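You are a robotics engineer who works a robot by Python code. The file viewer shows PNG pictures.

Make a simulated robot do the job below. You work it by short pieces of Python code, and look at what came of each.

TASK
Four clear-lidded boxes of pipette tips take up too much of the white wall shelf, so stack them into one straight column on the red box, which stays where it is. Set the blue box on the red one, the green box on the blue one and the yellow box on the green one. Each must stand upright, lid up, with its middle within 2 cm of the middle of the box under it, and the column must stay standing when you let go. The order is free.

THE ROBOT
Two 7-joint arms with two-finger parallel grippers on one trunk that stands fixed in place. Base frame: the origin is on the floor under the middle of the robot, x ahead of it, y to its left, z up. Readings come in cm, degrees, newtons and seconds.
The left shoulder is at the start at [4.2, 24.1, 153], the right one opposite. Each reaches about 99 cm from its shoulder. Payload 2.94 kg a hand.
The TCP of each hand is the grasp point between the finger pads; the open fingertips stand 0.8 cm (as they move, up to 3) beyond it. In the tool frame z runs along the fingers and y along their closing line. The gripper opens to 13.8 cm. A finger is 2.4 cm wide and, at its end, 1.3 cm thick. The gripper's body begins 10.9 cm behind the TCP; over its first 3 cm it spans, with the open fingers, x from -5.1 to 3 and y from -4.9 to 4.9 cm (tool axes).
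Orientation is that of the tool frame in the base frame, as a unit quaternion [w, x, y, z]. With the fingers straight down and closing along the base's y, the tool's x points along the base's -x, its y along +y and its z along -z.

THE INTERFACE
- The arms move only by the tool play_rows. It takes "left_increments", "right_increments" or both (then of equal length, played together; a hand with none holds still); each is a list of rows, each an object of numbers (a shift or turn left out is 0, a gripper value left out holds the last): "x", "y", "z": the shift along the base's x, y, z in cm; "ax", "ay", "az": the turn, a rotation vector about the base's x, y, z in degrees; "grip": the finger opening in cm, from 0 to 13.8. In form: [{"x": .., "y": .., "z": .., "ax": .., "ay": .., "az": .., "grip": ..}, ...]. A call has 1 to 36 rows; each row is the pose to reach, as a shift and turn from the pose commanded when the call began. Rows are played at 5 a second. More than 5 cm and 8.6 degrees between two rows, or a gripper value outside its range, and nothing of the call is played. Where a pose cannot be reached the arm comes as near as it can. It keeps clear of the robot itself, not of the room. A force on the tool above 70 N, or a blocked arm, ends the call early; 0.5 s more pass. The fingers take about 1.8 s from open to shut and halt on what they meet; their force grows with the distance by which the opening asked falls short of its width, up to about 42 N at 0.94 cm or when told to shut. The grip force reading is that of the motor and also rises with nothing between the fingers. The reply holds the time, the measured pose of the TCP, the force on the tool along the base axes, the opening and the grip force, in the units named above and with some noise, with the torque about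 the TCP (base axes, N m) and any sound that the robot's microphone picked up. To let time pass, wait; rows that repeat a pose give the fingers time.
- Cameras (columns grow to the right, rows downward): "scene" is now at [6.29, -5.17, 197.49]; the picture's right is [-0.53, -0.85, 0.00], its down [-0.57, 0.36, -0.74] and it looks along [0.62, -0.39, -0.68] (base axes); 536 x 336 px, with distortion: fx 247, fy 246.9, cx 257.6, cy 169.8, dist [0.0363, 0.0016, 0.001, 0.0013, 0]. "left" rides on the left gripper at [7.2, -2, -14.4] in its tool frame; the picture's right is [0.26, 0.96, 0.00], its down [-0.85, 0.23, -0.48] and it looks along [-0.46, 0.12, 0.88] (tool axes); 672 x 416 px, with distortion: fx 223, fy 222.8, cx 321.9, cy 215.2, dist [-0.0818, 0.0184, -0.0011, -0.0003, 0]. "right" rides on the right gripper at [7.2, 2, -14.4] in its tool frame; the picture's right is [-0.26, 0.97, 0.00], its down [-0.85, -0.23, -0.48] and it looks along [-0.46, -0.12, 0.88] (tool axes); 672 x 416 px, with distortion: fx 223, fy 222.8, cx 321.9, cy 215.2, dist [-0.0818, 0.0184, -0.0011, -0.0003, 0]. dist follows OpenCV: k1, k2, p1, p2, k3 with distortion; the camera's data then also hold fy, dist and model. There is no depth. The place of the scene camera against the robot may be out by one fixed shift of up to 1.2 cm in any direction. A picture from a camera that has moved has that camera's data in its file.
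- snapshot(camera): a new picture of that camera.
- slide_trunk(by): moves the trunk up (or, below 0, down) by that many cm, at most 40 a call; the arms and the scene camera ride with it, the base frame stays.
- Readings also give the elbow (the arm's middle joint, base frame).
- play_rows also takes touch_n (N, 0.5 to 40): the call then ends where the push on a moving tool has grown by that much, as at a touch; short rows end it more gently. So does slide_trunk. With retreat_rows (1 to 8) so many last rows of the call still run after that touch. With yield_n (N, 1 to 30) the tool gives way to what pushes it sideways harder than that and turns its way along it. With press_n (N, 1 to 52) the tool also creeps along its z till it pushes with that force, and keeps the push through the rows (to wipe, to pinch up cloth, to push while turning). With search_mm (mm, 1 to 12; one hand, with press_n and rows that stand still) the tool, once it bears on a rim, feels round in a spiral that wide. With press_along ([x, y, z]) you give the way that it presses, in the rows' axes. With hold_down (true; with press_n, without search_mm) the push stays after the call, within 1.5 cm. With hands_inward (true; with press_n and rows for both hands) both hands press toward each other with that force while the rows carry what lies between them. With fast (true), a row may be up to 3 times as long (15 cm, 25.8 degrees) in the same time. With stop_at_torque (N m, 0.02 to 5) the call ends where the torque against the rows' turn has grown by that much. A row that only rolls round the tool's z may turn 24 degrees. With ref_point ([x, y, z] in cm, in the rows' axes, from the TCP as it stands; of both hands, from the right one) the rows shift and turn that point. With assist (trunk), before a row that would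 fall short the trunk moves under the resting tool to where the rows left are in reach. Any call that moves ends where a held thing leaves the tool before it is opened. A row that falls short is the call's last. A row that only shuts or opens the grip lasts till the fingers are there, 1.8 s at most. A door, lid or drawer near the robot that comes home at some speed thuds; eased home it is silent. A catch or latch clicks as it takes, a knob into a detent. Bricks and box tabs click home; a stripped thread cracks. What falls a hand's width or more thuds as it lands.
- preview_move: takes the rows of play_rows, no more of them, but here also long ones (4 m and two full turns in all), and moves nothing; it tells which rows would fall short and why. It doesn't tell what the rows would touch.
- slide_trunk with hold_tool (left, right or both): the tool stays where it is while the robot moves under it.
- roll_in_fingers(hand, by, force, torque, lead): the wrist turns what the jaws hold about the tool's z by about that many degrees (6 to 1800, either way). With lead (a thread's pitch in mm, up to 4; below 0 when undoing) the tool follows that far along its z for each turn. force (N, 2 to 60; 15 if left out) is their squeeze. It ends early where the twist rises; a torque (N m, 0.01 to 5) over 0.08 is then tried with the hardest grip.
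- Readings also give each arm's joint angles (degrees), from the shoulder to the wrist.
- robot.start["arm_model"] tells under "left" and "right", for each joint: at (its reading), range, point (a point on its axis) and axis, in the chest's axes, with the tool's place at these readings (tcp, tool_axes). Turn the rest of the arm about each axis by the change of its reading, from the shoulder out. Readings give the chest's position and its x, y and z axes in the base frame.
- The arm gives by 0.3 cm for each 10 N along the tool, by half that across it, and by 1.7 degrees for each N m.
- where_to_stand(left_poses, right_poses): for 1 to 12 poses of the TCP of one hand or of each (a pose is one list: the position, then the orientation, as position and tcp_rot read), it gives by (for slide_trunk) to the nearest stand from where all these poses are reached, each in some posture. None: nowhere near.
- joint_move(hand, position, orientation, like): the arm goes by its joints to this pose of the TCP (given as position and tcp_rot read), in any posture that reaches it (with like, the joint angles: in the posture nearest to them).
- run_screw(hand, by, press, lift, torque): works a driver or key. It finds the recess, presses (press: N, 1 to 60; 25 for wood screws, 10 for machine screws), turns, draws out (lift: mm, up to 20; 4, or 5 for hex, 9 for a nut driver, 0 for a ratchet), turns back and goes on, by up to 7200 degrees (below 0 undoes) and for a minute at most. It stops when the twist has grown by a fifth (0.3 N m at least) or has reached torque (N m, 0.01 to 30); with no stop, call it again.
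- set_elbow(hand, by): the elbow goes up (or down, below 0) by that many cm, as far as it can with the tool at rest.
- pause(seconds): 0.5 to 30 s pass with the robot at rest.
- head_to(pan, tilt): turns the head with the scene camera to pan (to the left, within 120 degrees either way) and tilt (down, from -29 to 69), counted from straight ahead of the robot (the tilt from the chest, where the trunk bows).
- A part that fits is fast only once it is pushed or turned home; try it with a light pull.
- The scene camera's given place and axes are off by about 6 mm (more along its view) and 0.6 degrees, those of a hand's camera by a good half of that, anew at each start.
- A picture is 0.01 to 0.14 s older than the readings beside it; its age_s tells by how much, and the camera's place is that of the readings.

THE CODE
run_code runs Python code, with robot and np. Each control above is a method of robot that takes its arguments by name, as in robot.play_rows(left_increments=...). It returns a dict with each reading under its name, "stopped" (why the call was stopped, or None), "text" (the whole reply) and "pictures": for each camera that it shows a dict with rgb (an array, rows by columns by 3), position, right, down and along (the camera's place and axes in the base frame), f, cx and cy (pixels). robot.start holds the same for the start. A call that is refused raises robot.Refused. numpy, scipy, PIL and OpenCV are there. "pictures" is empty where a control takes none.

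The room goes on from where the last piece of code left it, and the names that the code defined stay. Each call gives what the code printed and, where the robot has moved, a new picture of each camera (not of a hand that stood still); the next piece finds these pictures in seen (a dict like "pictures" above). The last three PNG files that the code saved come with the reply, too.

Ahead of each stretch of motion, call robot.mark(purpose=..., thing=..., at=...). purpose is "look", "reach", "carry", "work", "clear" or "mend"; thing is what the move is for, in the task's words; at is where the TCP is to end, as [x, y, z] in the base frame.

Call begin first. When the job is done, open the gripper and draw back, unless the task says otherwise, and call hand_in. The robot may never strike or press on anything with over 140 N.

Request:
begin()

```text
The code runs in /workdir/runs/start0.
time_s: 0.0
left_position: [51.12, -1.89, 152.1]
left_tcp_rot: [0.0, 0.0, 1.0, 0.0]
left_ft_force: [-0.2, 0.1, -0.4]
left_ft_torque: [0.03, 0.01, 0.02]
left_finger_gap: 13.8
left_grip_force: 0.1
left_joint angles: [104.0, 35.3, -56.4, 92.9, 110.2, -108.8, 85.7]
left_elbow: [39.14, 29.68, 165.61]
right_position: [29.6, -41.56, 155.33]
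right_tcp_rot: [0.0, 0.0, 1.0, 0.0]
right_ft_force: [0.7, 0.1, 0.2]
right_ft_torque: [0.02, 0.03, -0.01]
right_finger_gap: 13.81
right_grip_force: 0.0
right_joint angles: [111.3, -1.3, 64.8, 128.6, 45.0, 115.2, 59.2]
right_elbow: [37.45, -10.92, 164.32]
trunk travel left (down, up): [-67.5, 5.9]
chest position: [0.04, 0.12, 150.34]
chest axes: [[1.0, 0.0, -0.0013], [0.0, 1.0, 0.0001], [0.0013, -0.0001, 1.0]]
head pan, tilt: [-32.3, 42.4]
at 0 s; pictures: scene, right, left
```

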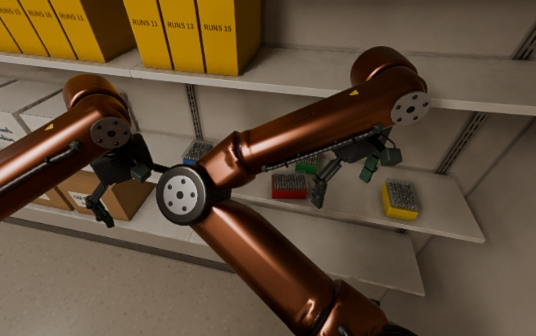

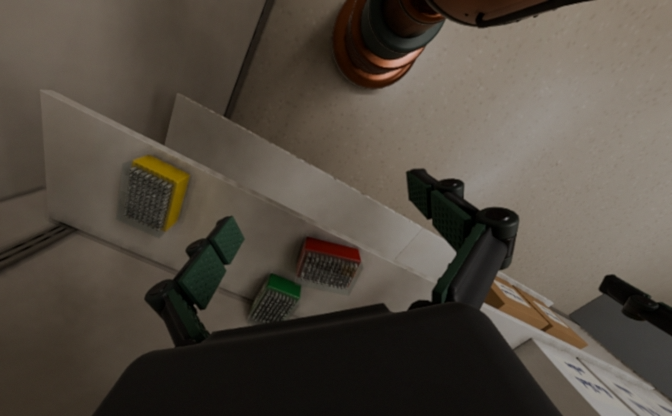

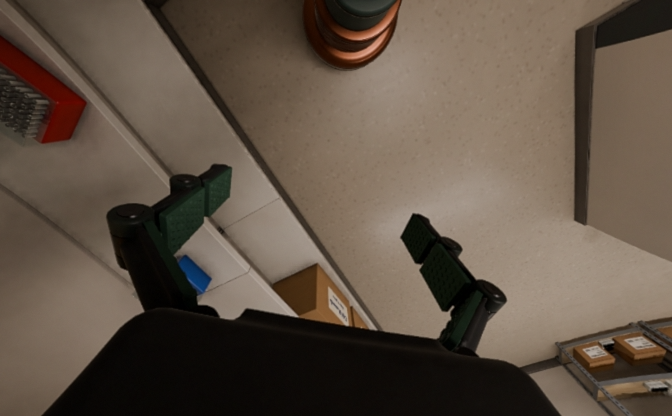

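```python
import numpy as np, cv2
from PIL import Image
S=robot.start
print(S.keys())
for k,p in S['pictures'].items():
    print(k,{a:(b if a!='rgb' else b.shape) for a,b in p.items()})
    Image.fromarray(p['rgb']).resize((p['rgb'].shape[1]*3,p['rgb'].shape[0]*3),Image.LANCZOS).save(f's_{k}.png')
print(S['arm_model'])
```

```text
dict_keys(['stopped', 'text', 'time_s', 'left_position', 'left_tcp_rot', 'left_ft_force', 'left_ft_torque', 'left_finger_gap', 'left_grip_force', 'left_joint angles', 'left_elbow', 'right_position', 'right_tcp_rot', 'right_ft_force', 'right_ft_torque', 'right_finger_gap', 'right_grip_force', 'right_joint angles', 'right_elbow', 'trunk travel left (down, up)', 'chest position', 'chest axes', 'head pan, tilt', 'pictures', 'arm_model'])
scene {'position': array([  6.29,  -5.17, 197.49]), 'right': array([-5.345e-01, -8.452e-01,  1.000e-04]), 'down': array([-0.5705,  0.3607, -0.7378]), 'along': array([ 0.6235, -0.3944, -0.675 ]), 'f': 247.0, 'cx': 257.6, 'cy': 169.8, 'fy': 246.9, 'dist': array([0.0363, 0.0016, 0.001 , 0.0013, 0.    ]), 'model': 'radial', 'age_s': 0.124, 'rgb': (336, 536, 3)}
right {'position': array([ 22.37, -39.61, 169.91]), 'right': array([ 2.627e-01,  9.649e-01, -1.000e-04]), 'down': array([ 0.8491, -0.2311,  0.4751]), 'along': array([ 0.4585, -0.1248, -0.8799]), 'f': 223.0, 'cx': 321.9, 'cy': 215.2, 'fy': 222.8, 'dist': array([-0.0818,  0.0184, -0.0011, -0.0003,  0.    ]), 'model': 'radial', 'age_s': 0.102, 'rgb': (416, 672, 3)}
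left {'position': array([ 43.62,  -3.9 , 166.59]), 'right': array([-2.615e-01,  9.652e-01, -1.000e-04]), 'down': array([0.8486, 0.2299, 0.4764]), 'along': array([ 0.4598,  0.1245, -0.8792]), 'f': 223.0, 'cx': 321.9, 'cy': 215.2, 'fy': 222.8, 'dist': array([-0.0818,  0.0184, -0.0011, -0.0003,  0.    ]), 'model': 'radial', 'age_s': 0.132, 'rgb': (416, 672, 3)}
{'left': {'at': [103.98, 35.26, -56.36, 92.89, 110.19, -108.83, 85.74], 'range': [[-66.0, 170.0], [-23.0, 147.0], [-147.0, 147.0], [2.0, 144.0], [-164.0, 164.0], [-115.0, 115.0], [-172.0, 172.0]], 'point': [[1.95, 17.51, 0.01], [4.07, 24.1, 2.6], [14.44, 26.67, 6.1], [38.98, 29.7, 15.33], [42.69, 19.83, 19.95], [50.87, -1.86, 27.55], [50.87, -1.86, 22.05]], 'axis': [[0.0001, -0.9554, -0.2954], [-0.2419, -0.2867, 0.927], [-0.9224, -0.2285, -0.3114], [0.3681, -0.2767, -0.8876], [-0.0699, 0.9438, -0.3232], [-0.9972, -0.0744, -0.0016], [-0.0016, 0.0004, 1.0]], 'slides': [False, False, False, False, False, False, False], 'tcp': [50.91, -1.87, 1.85], 'tool_axes': [[-1.0, -0.0002, -0.0016], [-0.0002, 1.0, -0.0003], [0.0016, -0.0004, -1.0]]}, 'right': {'at': [111.27, -1.29, 64.83, 128.62, 45.04, 115.16, 59.24], 'range': [[-66.0, 170.0], [-23.0, 147.0], [-147.0, 147.0], [2.0, 144.0], [-164.0, 164.0], [-115.0, 115.0], [-172.0, 172.0]], 'point': [[1.95, -17.48, 0.01], [3.99, -23.99, 2.86], [13.92, -19.45, 5.5], [37.44, -10.98, 13.98], [34.72, -19.91, 20.71], [29.46, -41.53, 30.71], [29.47, -41.53, 25.21]], 'axis': [[-0.0001, -0.9553, 0.2956], [0.363, -0.2755, -0.8901], [0.8838, 0.4045, 0.2352], [0.4541, -0.6202, -0.6397], [-0.4634, -0.7776, 0.4249], [0.8593, -0.5114, 0.0012], [0.0012, -0.0004, -1.0]], 'slides': [False, False, False, False, False, False, False], 'tcp': [29.49, -41.54, 5.01], 'tool_axes': [[-1.0, 0.0, -0.0012], [0.0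, 1.0, -0.0004], [0.0012, -0.0004, -1.0]]}}
at 0 s; pictures: s_scene.png
```

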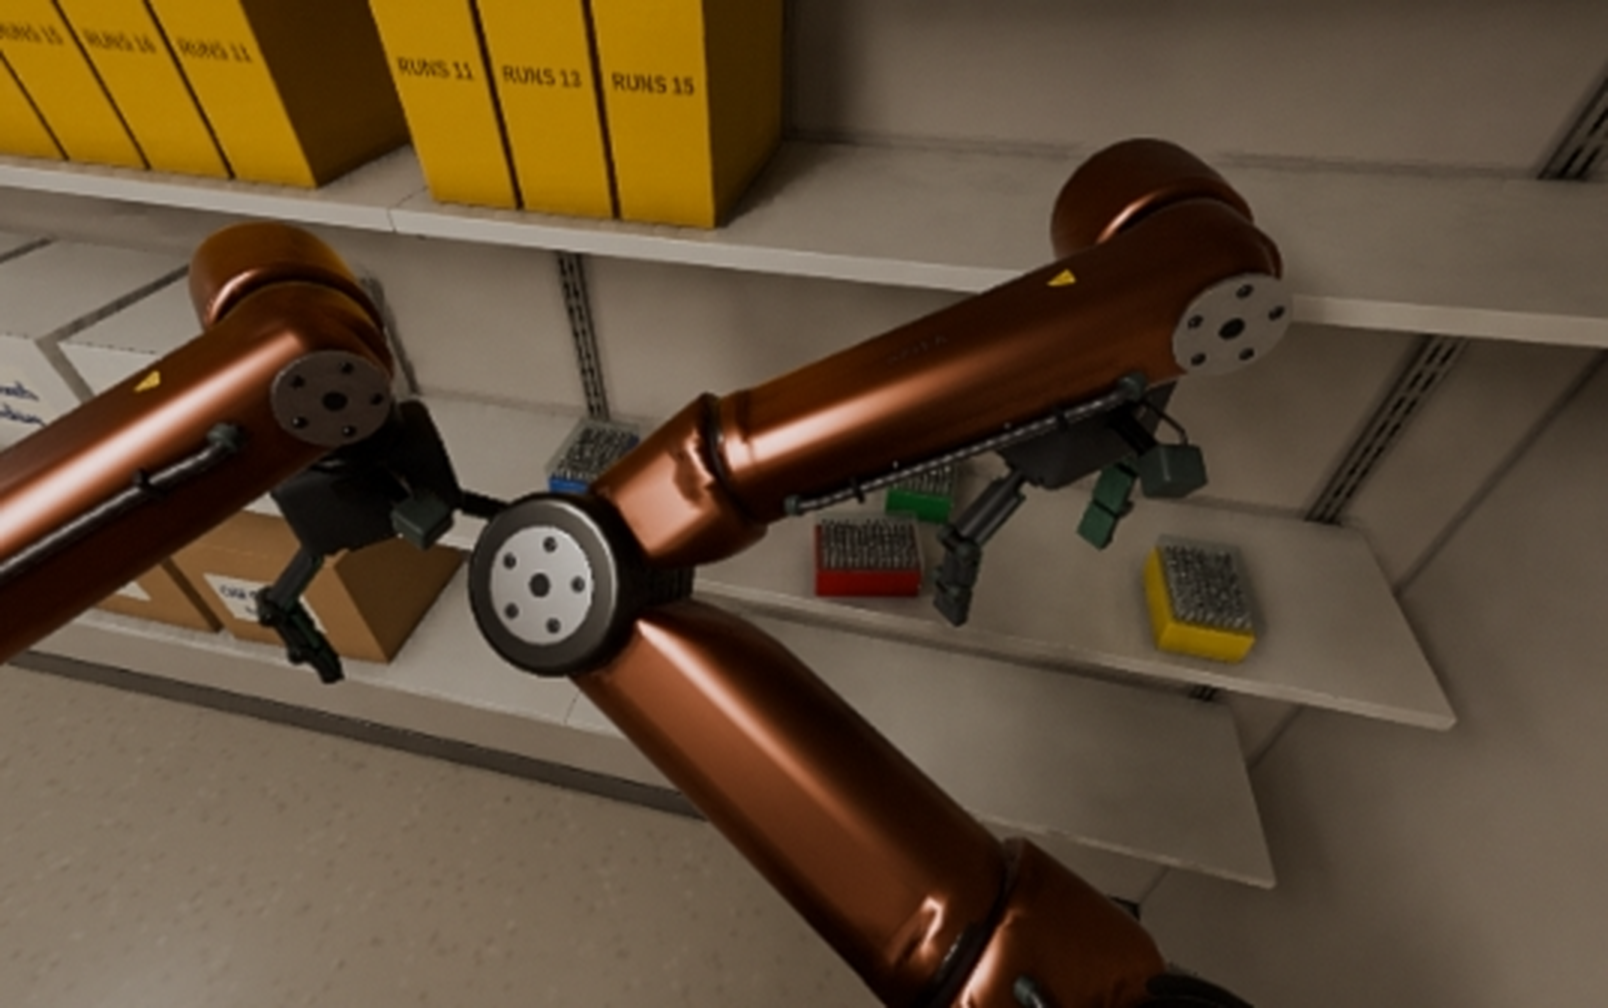

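View /workdir/runs/start0/s_right.png

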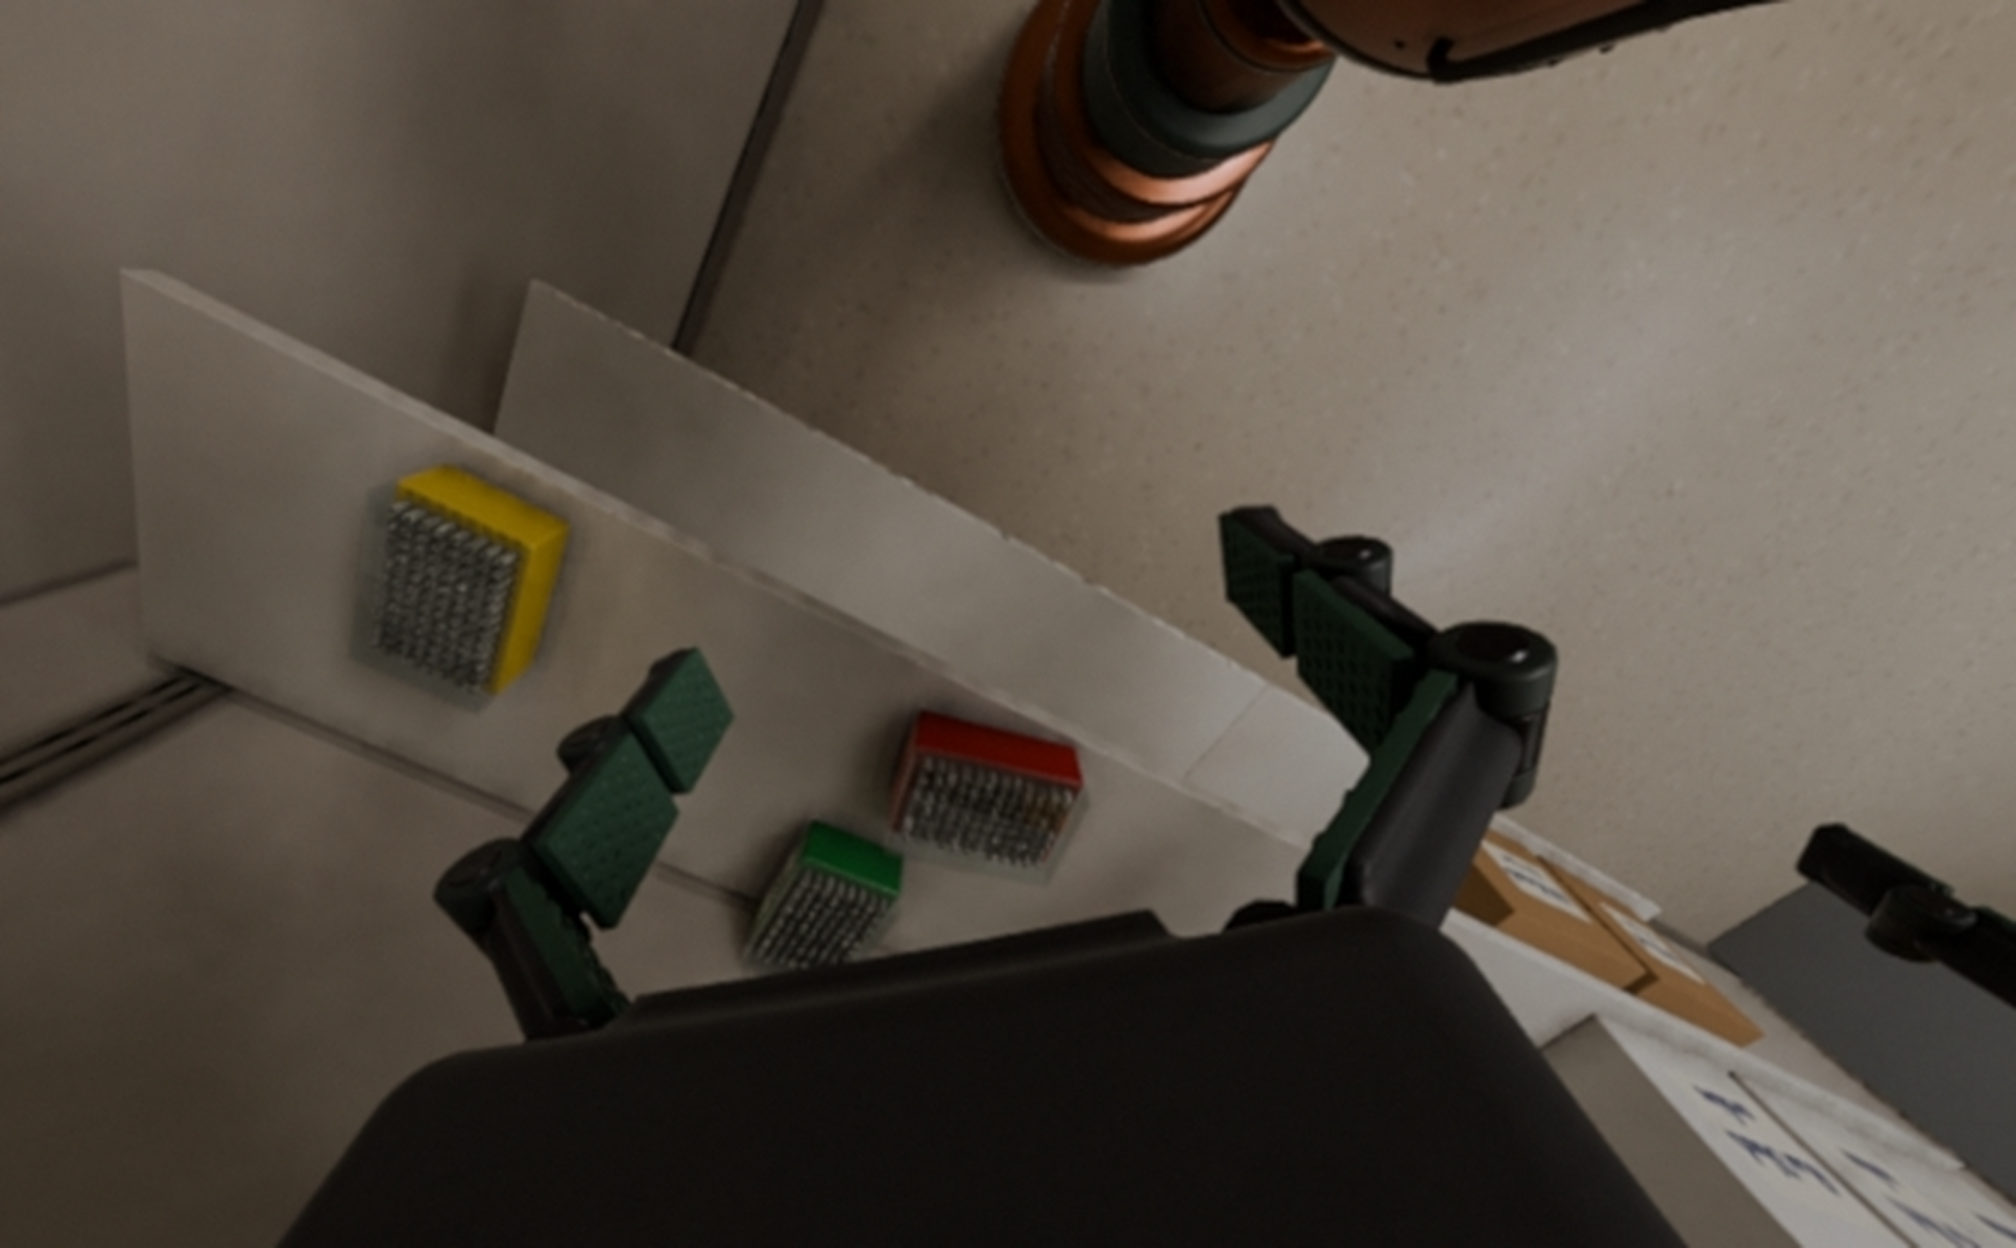

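View /workdir/runs/start0/s_left.png

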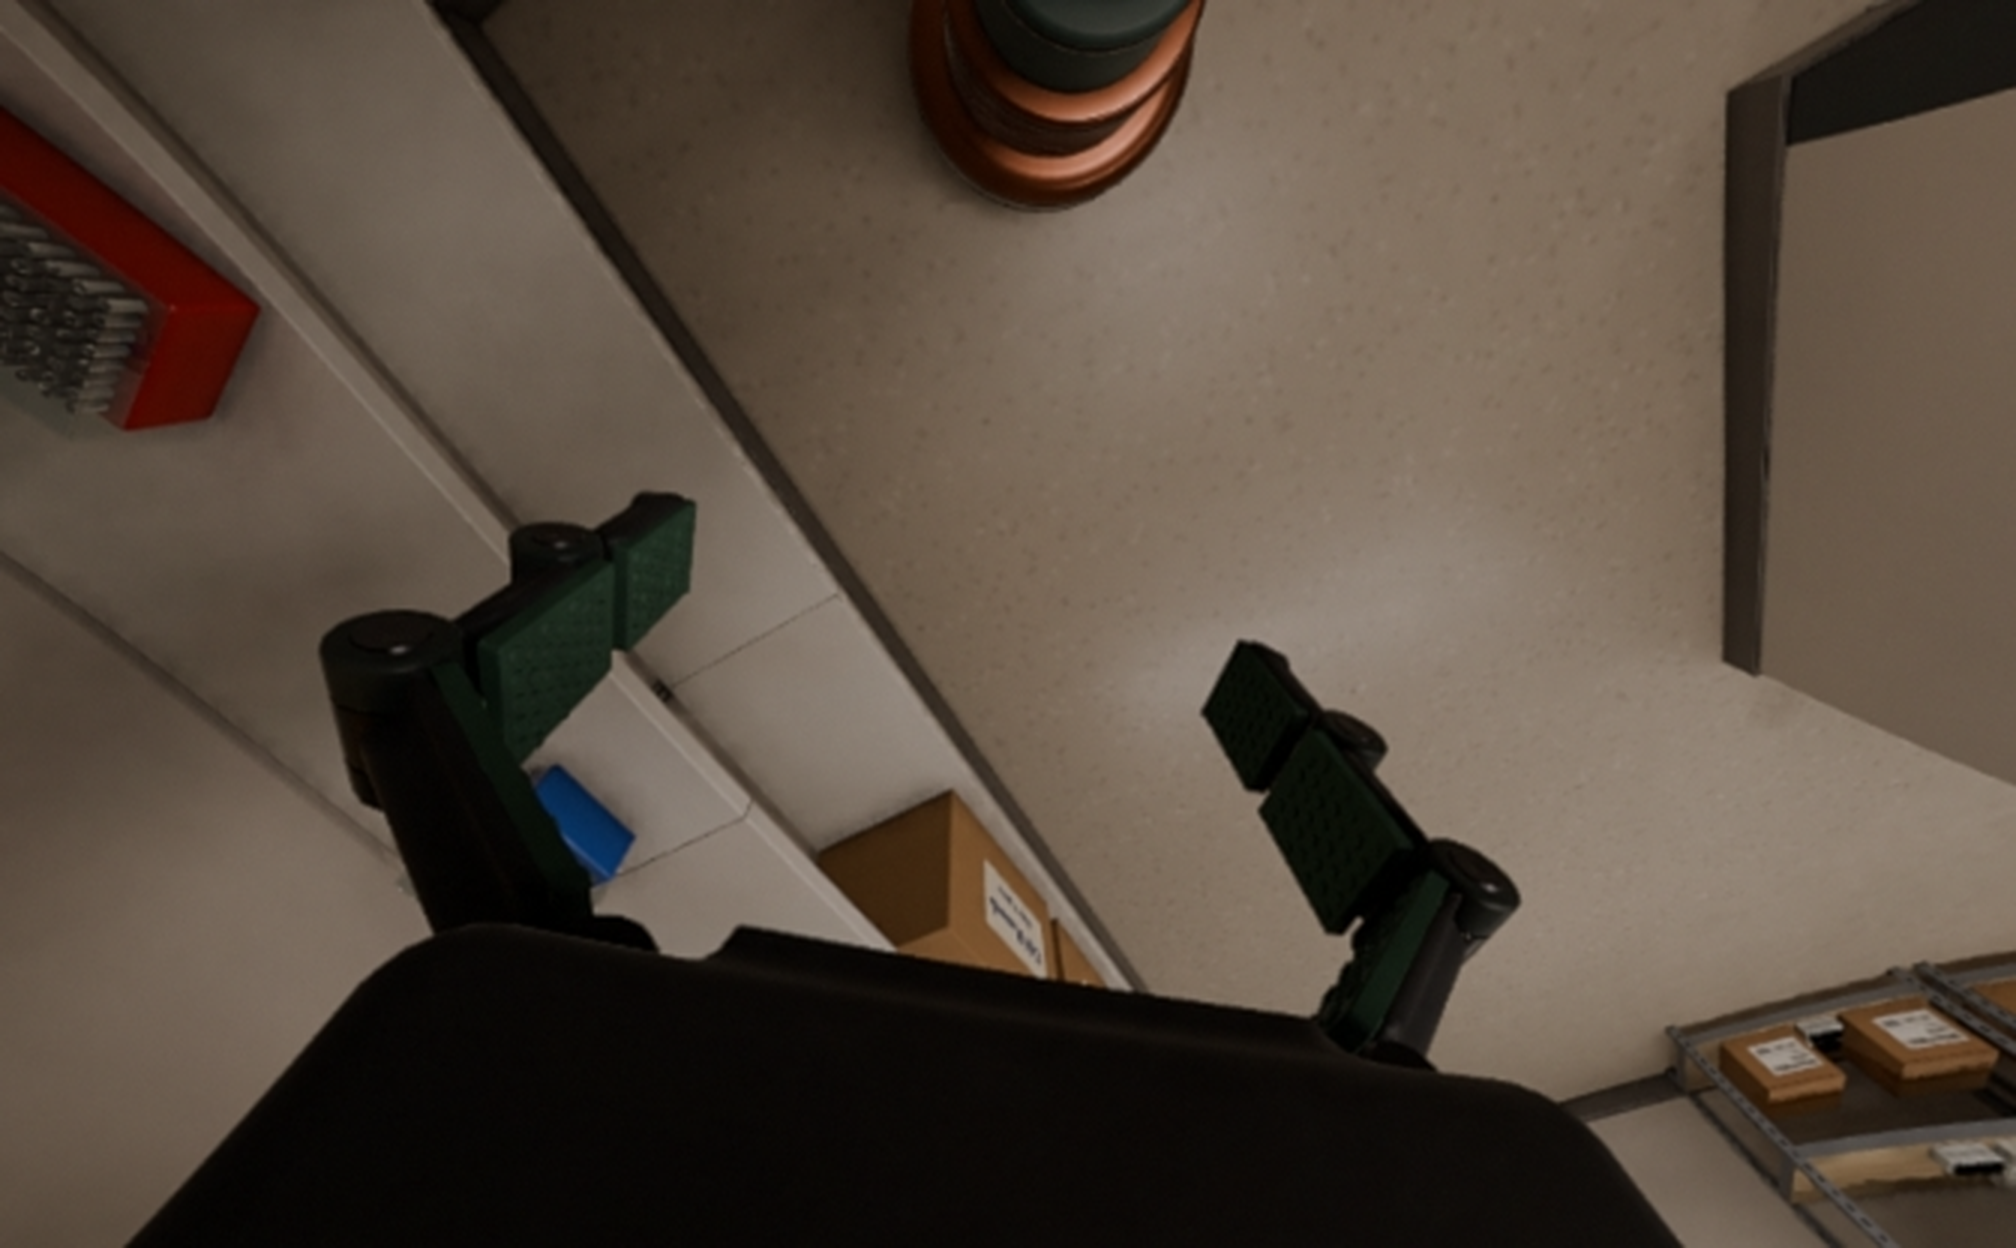

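```python
from scipy.spatial.transform import Rotation as Rot
from scipy.optimize import least_squares
np.set_printoptions(precision=2,suppress=True,linewidth=160)
def K(p): return np.array([[p['f'],0,p['cx']],[0,p['fy'],p['cy']],[0,0,1.]])
def RM(p): return np.array([p['right'],p['down'],p['along']])
def ray(p,uv,s=1):
    uv=(np.array(uv,float)+0.5)/s-0.5
    n=cv2.undistortPointsIter(uv.reshape(1,1,2),K(p),np.array(p['dist']),None,None,(3,100,1e-9)).ravel()
    d=RM(p).T@np.array([n[0],n[1],1]); return np.array(p['position']),d/np.linalg.norm(d)
def proj(p,X):
    X=np.atleast_2d(np.array(X,float)); c=(X-p['position'])@RM(p).T
    return cv2.projectPoints(c,np.zeros(3),np.zeros(3),K(p),np.array(p['dist']))[0].reshape(-1,2)
def tri(*rays):
    A=np.zeros((3,3));b=np.zeros(3)
    for o,d in rays:
        M=np.eye(3)-np.outer(d,d);A+=M;b+=M@o
    X=np.linalg.solve(A,b)
    return X,[round(float(np.linalg.norm(np.cross(X-o,d))),2) for o,d in rays]
def onz(r,z):
    o,d=r;return o+d*(z-o[2])/d[2]
P0=S['pictures'];sc,rc,lc=P0['scene'],P0['right'],P0['left']
print('shelf corner',tri(ray(sc,(1455,718),3),ray(rc,(122,268),3)))
print('lower shelf corner',tri(ray(sc,(1275,883),3),ray(rc,(533,280),3)))
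print('red FL bot',tri(ray(sc,(816,595),3),ray(rc,(1074,745),3),ray(lc,(259,308),3)))
print('red FL top',tri(ray(sc,(816,572),3),ray(rc,(1082,785),3),ray(lc,(174,305),3)))
print('red FR bot',tri(ray(sc,(918,596),3),ray(rc,(921,712),3)))
print('red FR top',tri(ray(sc,(921,571),3),ray(rc,(914,747),3)))
print('yel FR bot',tri(ray(sc,(1240,661),3),ray(rc,(447,466),3)))
print('yel FL bot',tri(ray(sc,(1158,649),3),ray(rc,(568,522),3)))
print('yel FR top',tri(ray(sc,(1255,634),3),ray(rc,(398,484),3)))
print('yel FL top',tri(ray(sc,(1168,626),3),ray(rc,(532,548),3)))
print('green FL bot',tri(ray(sc,(887,513),3),ray(rc,(901,856),3)))
print('green FR bot',tri(ray(sc,(947,523),3),ray(rc,(815,821),3)))
def crop(p,box,s,name,gain=1.0):
    im=Image.fromarray(np.clip(255*(p['rgb']/255.)**(1/gain),0,255).astype(np.uint8)).crop(box)
    im.resize((im.width*s,im.height*s),Image.BICUBIC).save(name)
crop(sc,(170,120,440,240),6,'c1.png',1.4)
crop(rc,(100,140,380,340),6,'c2.png',1.5)
```

```text
shelf corner (array([  6.  , -89.85, 125.98]), [0.62, 0.62])
lower shelf corner (array([  6.16, -88.25,  85.09]), [0.92, 0.92])
red FL bot (array([ 53.05, -40.06, 130.15]), [0.63, 0.29, 0.41])
red FL top (array([ 53.03, -40.  , 134.35]), [0.48, 0.31, 0.49])
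red FR bot (array([ 44.96, -48.9 , 133.38]), [0.31, 0.31])
red FR top (array([ 45.39, -49.24, 136.75]), [0.15, 0.15])
yel FR bot (array([ 21.99, -76.06, 127.46]), [0.9, 0.9])
yel FL bot (array([ 27.31, -68.01, 129.78]), [0.81, 0.81])
yel FR top (array([ 22.13, -75.87, 132.13]), [0.84, 0.84])
yel FL top (array([ 27.98, -69.67, 131.88]), [0.69, 0.69])
green FL bot (array([ 56.83, -54.04, 134.06]), [0.01, 0.01])
green FR bot (array([ 50.59, -58.09, 135.47]), [0.14, 0.14])
at 0 s; pictures: c1.png, c2.png
```

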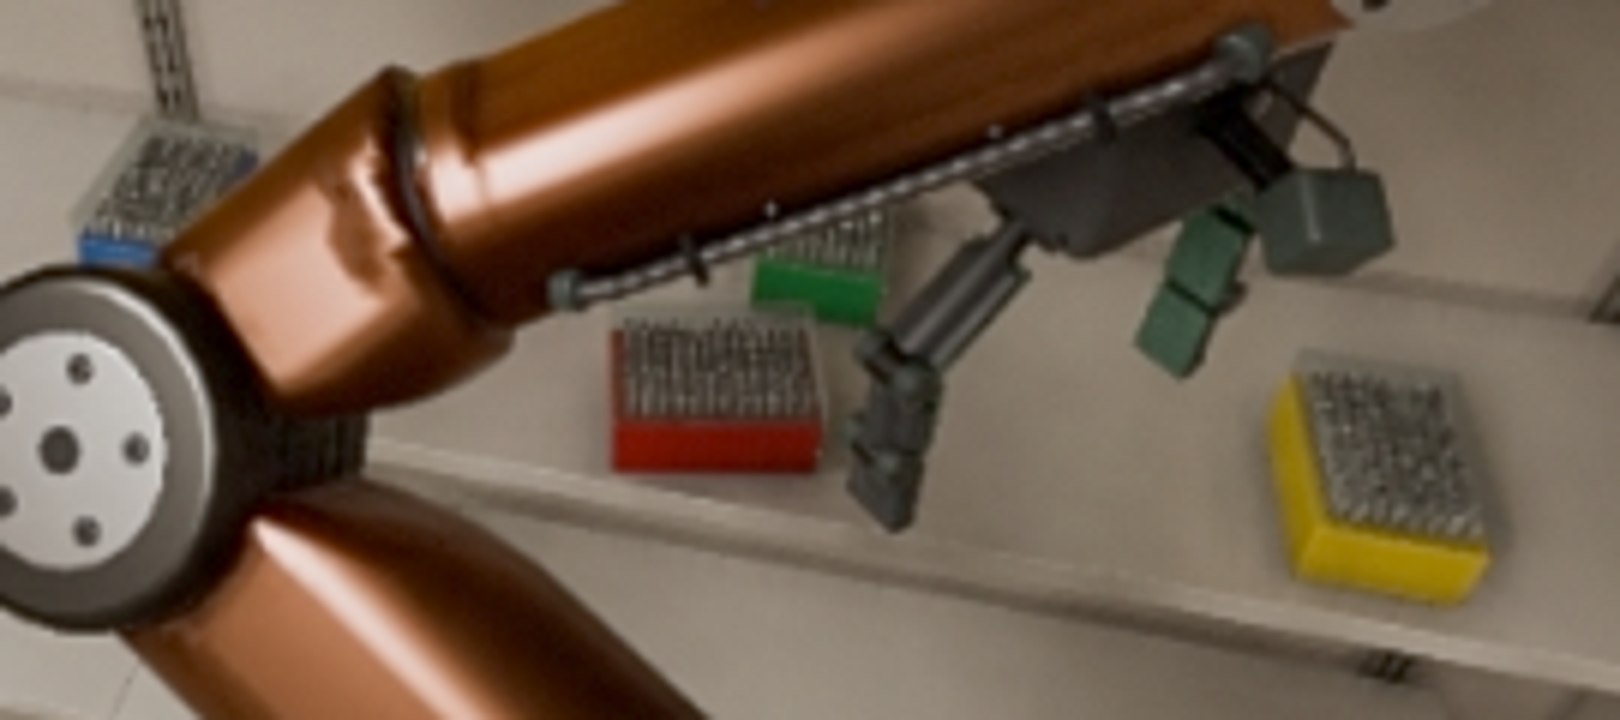

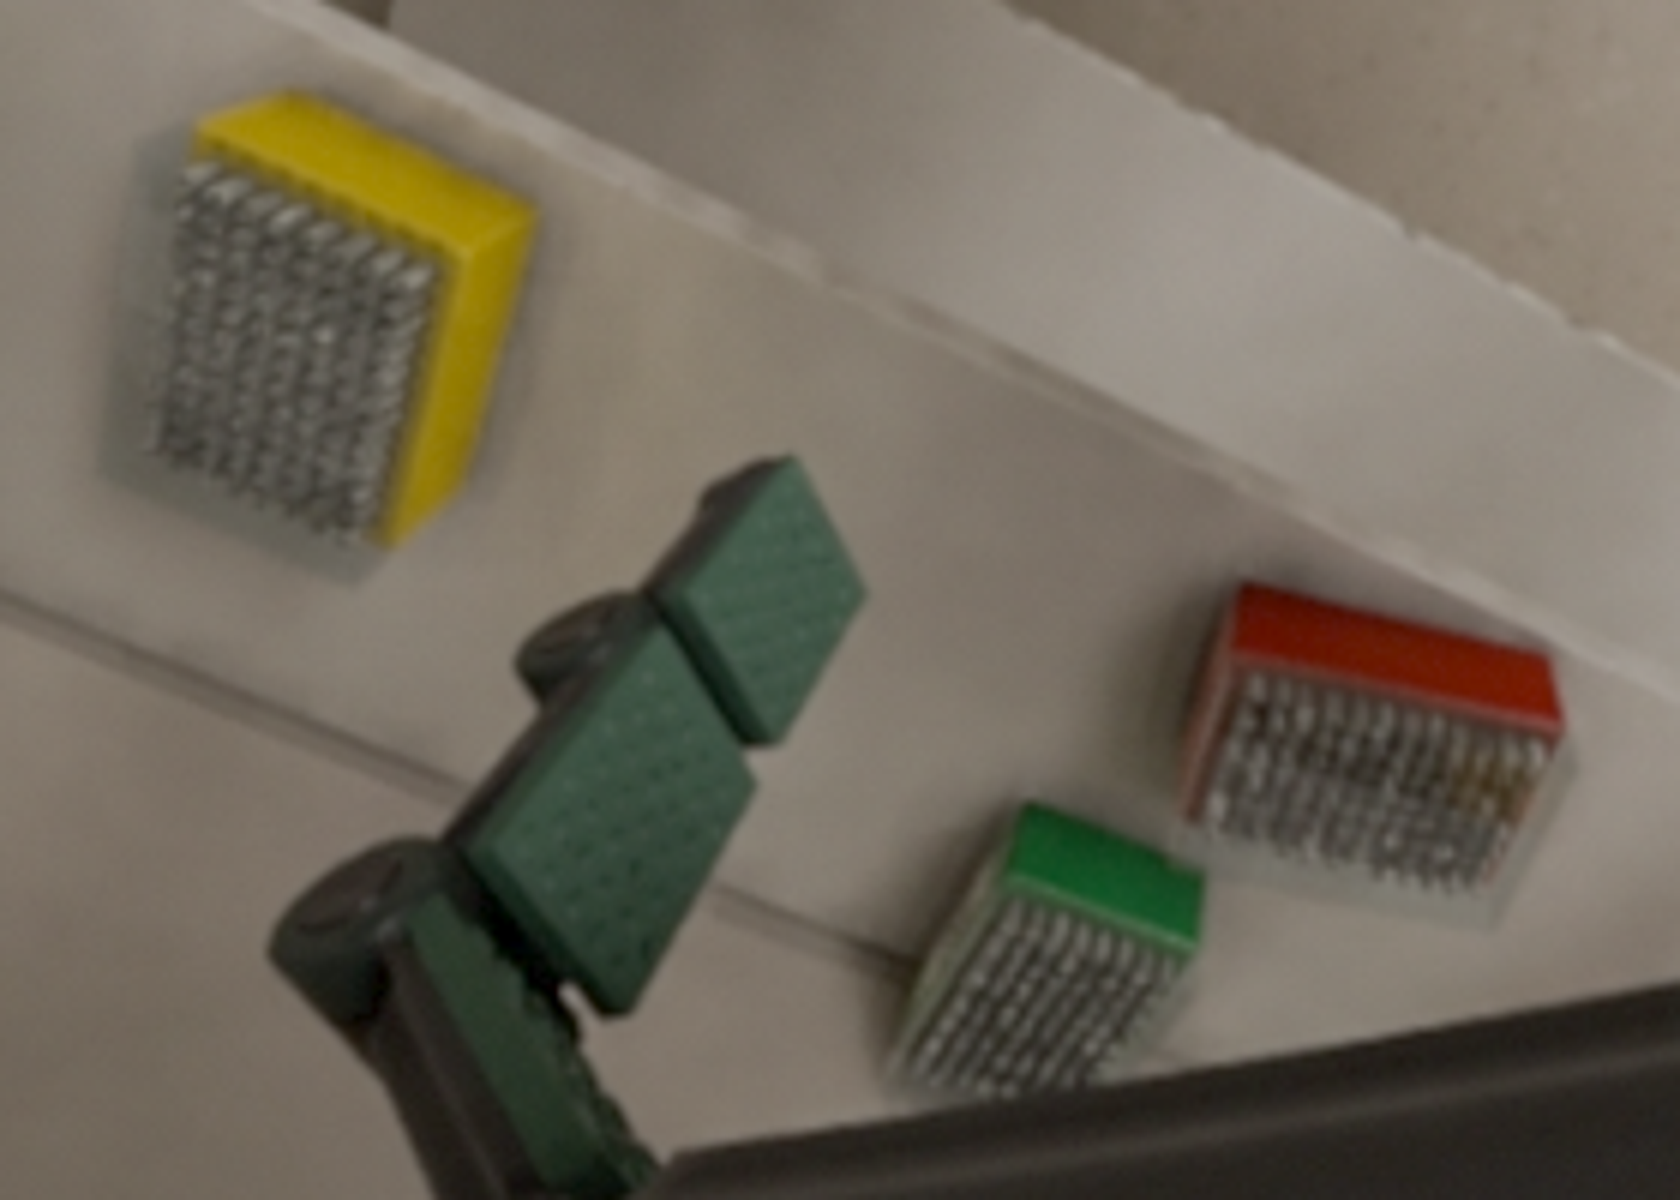

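```python
for z in (128,130,132):
    print(z)
    for nm,p,pts in [('front sc',sc,[(1455,718),(1100,650),(700,580)]),('front rc',rc,[(122,268),(560,487),(1000,700),(1300,848)]),('front lc',lc,[(0,25),(250,300),(745,815)]),
                     ('wall sc',sc,[(1362,533),(1200,508),(450,400)]),('wall rc',rc,[(148,655),(500,805),(740,895)]),('wall lc',lc,[(0,552),(380,845)])]:
        print(nm,[onz(ray(p,u,3),z)[:2] for u in pts])
for z in (165,170,175):
    print(z,'upper front',[onz(ray(sc,u,3),z)[:2] for u in [(0,165),(392,210),(1000,270),(1608,320)]],'wall',[onz(ray(sc,u,3),z)[:2] for u in [(800,140),(1300,168),(1608,182)]])
crop(sc,(0,0,268,168),6,'c1.png',1.4)
crop(sc,(268,0,536,168),6,'c2.png',1.4)
```

```text
128
front sc [array([  5.93, -88.38]), array([ 30.6 , -64.64]), array([ 64.47, -30.97])]
front rc [array([  6.99, -86.67]), array([ 25.92, -67.95]), array([ 49.23, -44.35]), array([ 71.39, -22.55])]
front lc [array([ 44.29, -49.39]), array([ 53.27, -41.99]), array([ 82.59, -11.09])]
wall sc [array([  25.56, -108.75]), array([ 39.6 , -95.61]), array([121.82, -15.08])]
wall rc [array([  28.14, -107.89]), array([ 48.65, -88.27]), array([ 63.73, -72.36])]
wall lc [array([ 73.83, -62.25]), array([ 95.27, -41.28])]
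130
front sc [array([  5.94, -85.99]), array([ 29.9 , -62.93]), array([ 62.8 , -30.23])]
front rc [array([  7.73, -84.42]), array([ 25.75, -66.6 ]), array([ 47.94, -44.12]), array([ 69.05, -23.37])]
front lc [array([ 44.25, -47.04]), array([ 52.77, -40.02]), array([ 80.57, -10.72])]
wall sc [array([  25.  , -105.77]), array([ 38.65, -93.01]), array([118.5 , -14.79])]
wall rc [array([  27.87, -104.63]), array([ 47.4 , -85.94]), array([ 61.75, -70.79])]
wall lc [array([ 72.26, -59.23]), array([ 92.59, -39.34])]
132
front sc [array([  5.95, -83.59]), array([ 29.2 , -61.22]), array([ 61.12, -29.49])]
front rc [array([  8.46, -82.18]), array([ 25.58, -65.24]), array([ 46.66, -43.9 ]), array([ 66.71, -24.18])]
front lc [array([ 44.22, -44.68]), array([ 52.27, -38.05]), array([ 78.55, -10.35])]
wall sc [array([  24.45, -102.79]), array([ 37.69, -90.41]), array([115.17, -14.51])]
wall rc [array([  27.59, -101.37]), array([ 46.15, -83.62]), array([ 59.78, -69.23])]
wall lc [array([ 70.69, -56.2 ]), array([ 89.91, -37.41])]
165 upper front [array([139.87,  22.35]), array([102.53, -14.48]), array([ 54.28, -62.15]), array([ 18.87, -96.7 ])] wall [array([ 99.71, -68.58]), array([  54.86, -113.53]), array([  32.57, -134.82])]
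170 upper front [array([119.31,  18.12]), array([ 87.72, -13.05]), array([ 46.89, -53.38]), array([ 16.93, -82.62])] wall [array([ 85.33, -58.82]), array([ 47.39, -96.86]), array([  28.52, -114.87])]
175 upper front [array([98.76, 13.88]), array([ 72.91, -11.61]), array([ 39.51, -44.61]), array([ 15.  , -68.53])] wall [array([ 70.95, -49.06]), array([ 39.91, -80.18]), array([ 24.48, -94.92])]
at 0 s; pictures: c1.png, c2.png
```

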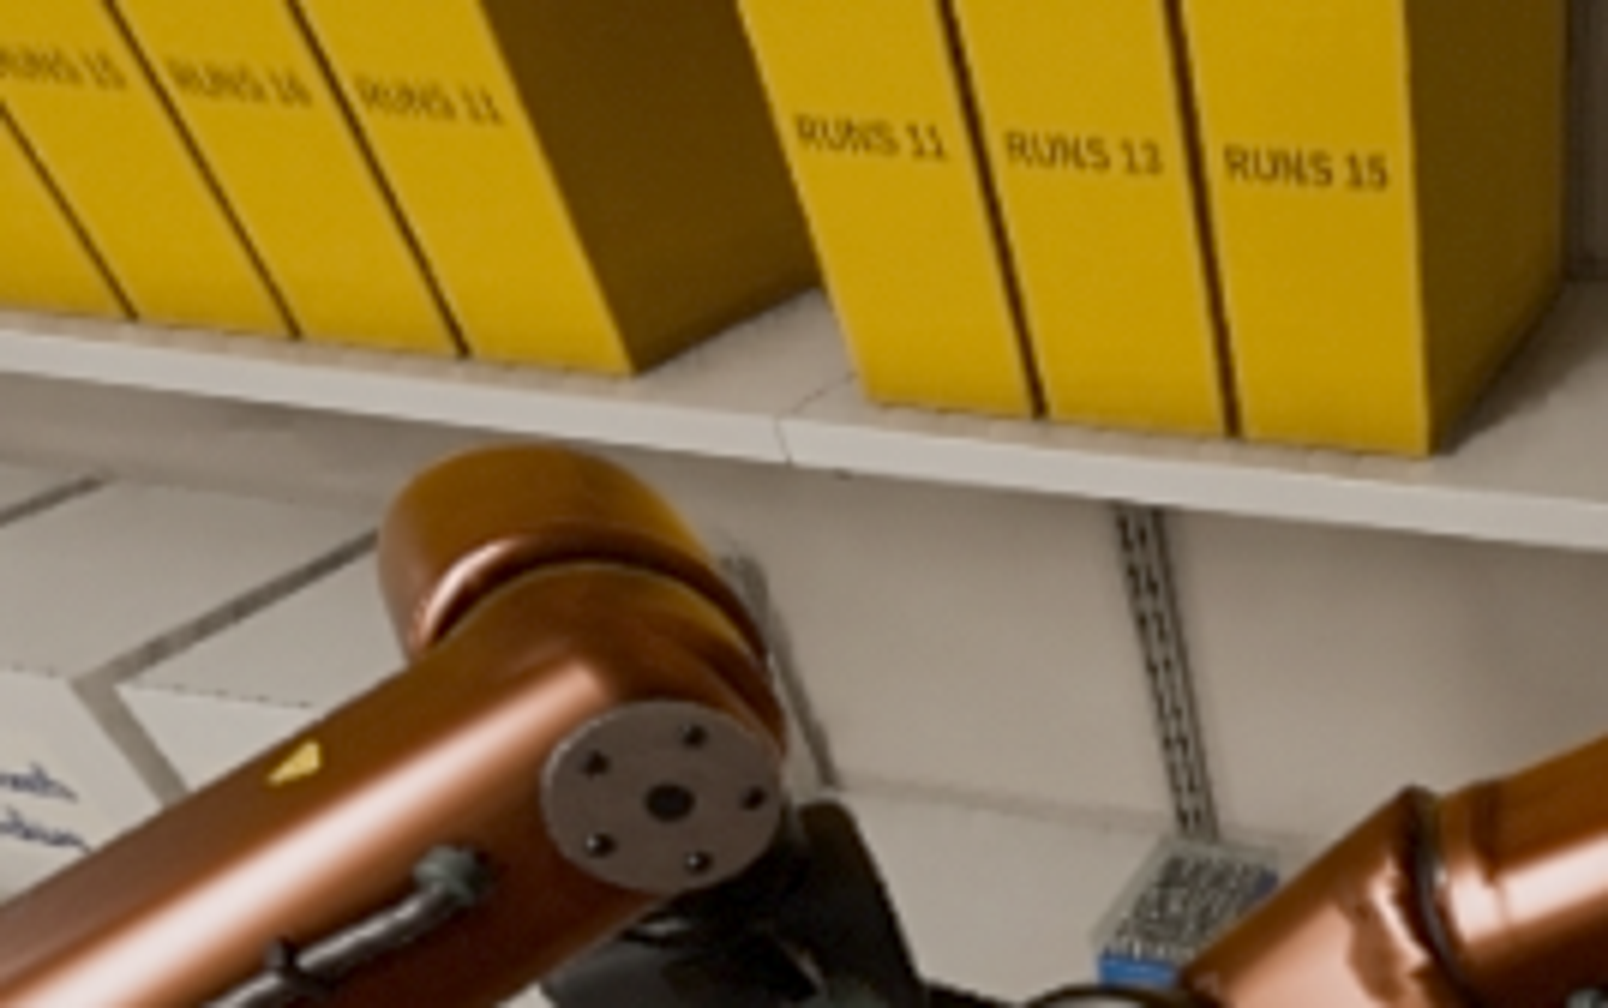

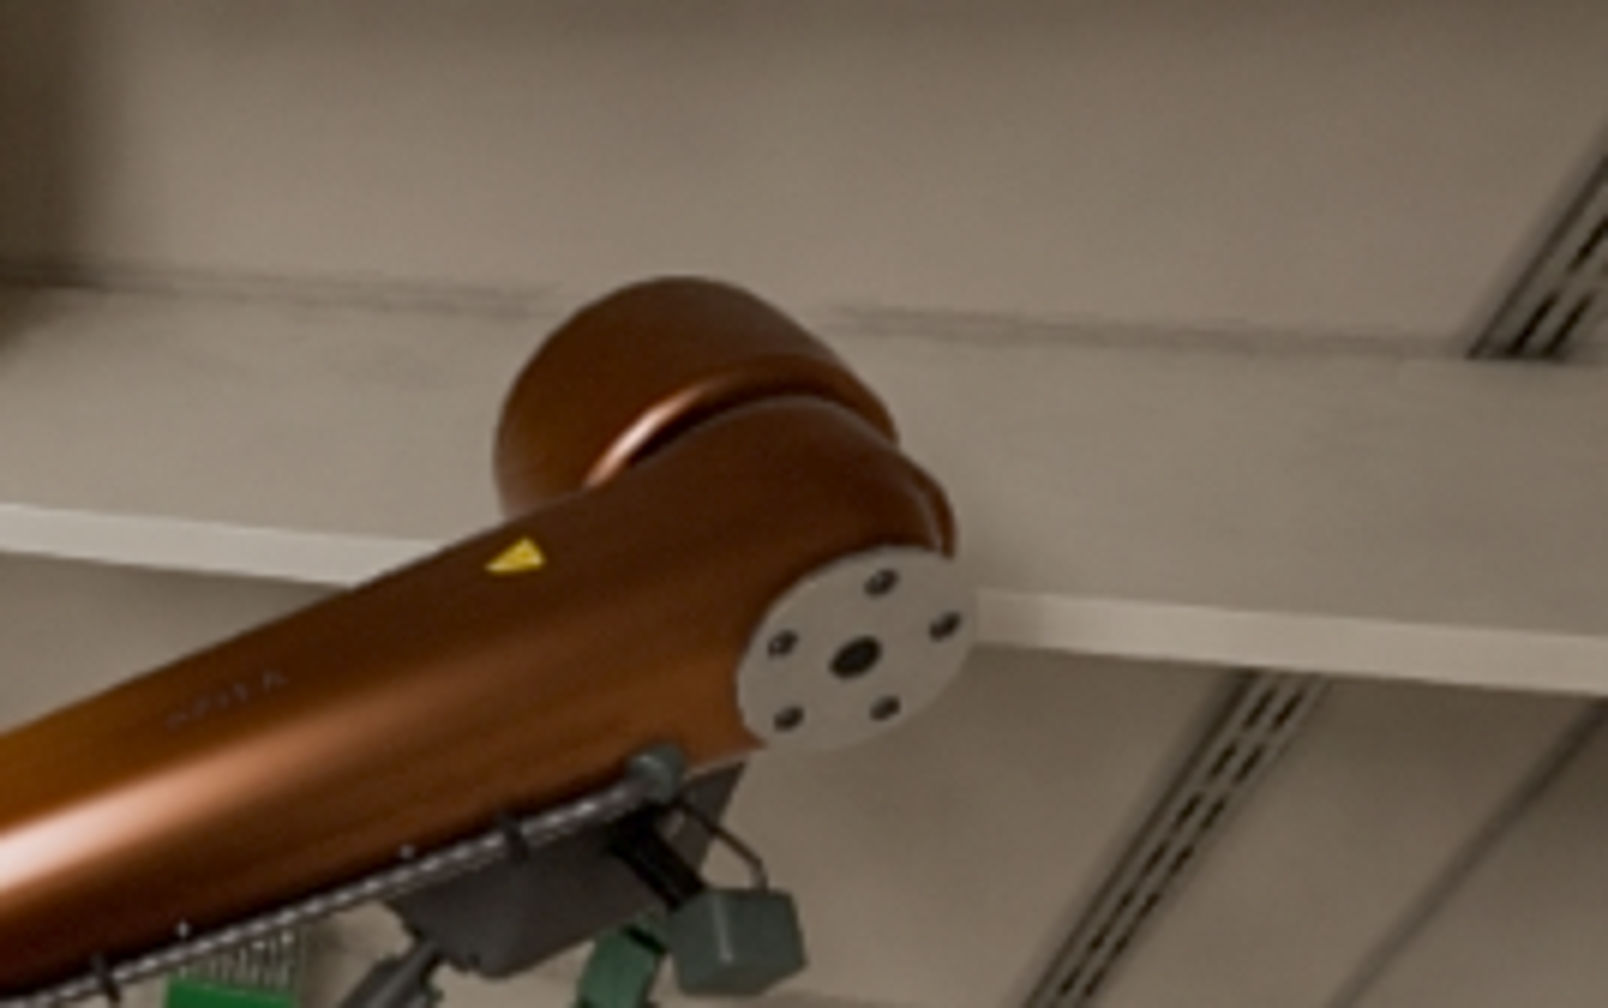

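```python
def avgsnap(cam,n=6):
    ps=[robot.snapshot(camera=cam)['pictures'][cam] for i in range(n)]
    p=dict(ps[-1]);p['rgb']=np.mean([q['rgb'].astype(float) for q in ps],0)
    for k in ('position','right','down','along'): p[k]=np.mean([q[k] for q in ps],0)
    print(cam,'pos spread',np.std([q['position'] for q in ps],0))
    return p
A0={c:avgsnap(c) for c in ('scene','right','left')}
from PIL import ImageDraw
def zoom(p,box,s,gain=1.5,grid=10,lines=None):
    im=Image.fromarray(np.clip(255*(p['rgb']/255.)**(1/gain),0,255).astype(np.uint8)).crop(box)
    im=im.resize((im.width*s,im.height*s),Image.BICUBIC);d=ImageDraw.Draw(im)
    f=lambda u,v:((u-box[0]+0.5)*s-0.5,(v-box[1]+0.5)*s-0.5)
    if grid:
        for u in range(-(-box[0]//grid)*grid,box[2],grid):
            x,_=f(u,0);d.line([(x,0),(x,8)],fill='cyan');d.text((x+2,8),str(u),fill='cyan')
        for v in range(-(-box[1]//grid)*grid,box[3],grid):
            _,y=f(0,v);d.line([(0,y),(8,y)],fill='cyan');d.text((10,y-5),str(v),fill='cyan')
    for L,c in (lines or []):
        d.line([f(*q) for q in L],fill=c,width=1)
    return im
def tile(ims,name,cols=2):
    w=max(i.width for i in ims);h=max(i.height for i in ims);rows=-(-len(ims)//cols)
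    o=Image.new('RGB',(w*cols,h*rows))
    for k,i in enumerate(ims):o.paste(i,((k%cols)*w,(k//cols)*h))
    o.save(name)
tile([zoom(A0['scene'],(262,150,332,210),11),zoom(A0['scene'],(365,168,435,228),11),zoom(A0['scene'],(165,125,235,185),11),zoom(A0['left'],(160,245,230,305),11)],'c1.png')
tile([zoom(A0['right'],(108,148,198,243),8),zoom(A0['right'],(283,215,373,310),8),zoom(A0['right'],(230,245,320,340),8),zoom(A0['left'],(0,60,90,155),8)],'c2.png')
```

```text
scene pos spread [0. 0. 0.]
right pos spread [0. 0. 0.]
left pos spread [0. 0. 0.]
at 0 s; pictures: c1.png, c2.png
```

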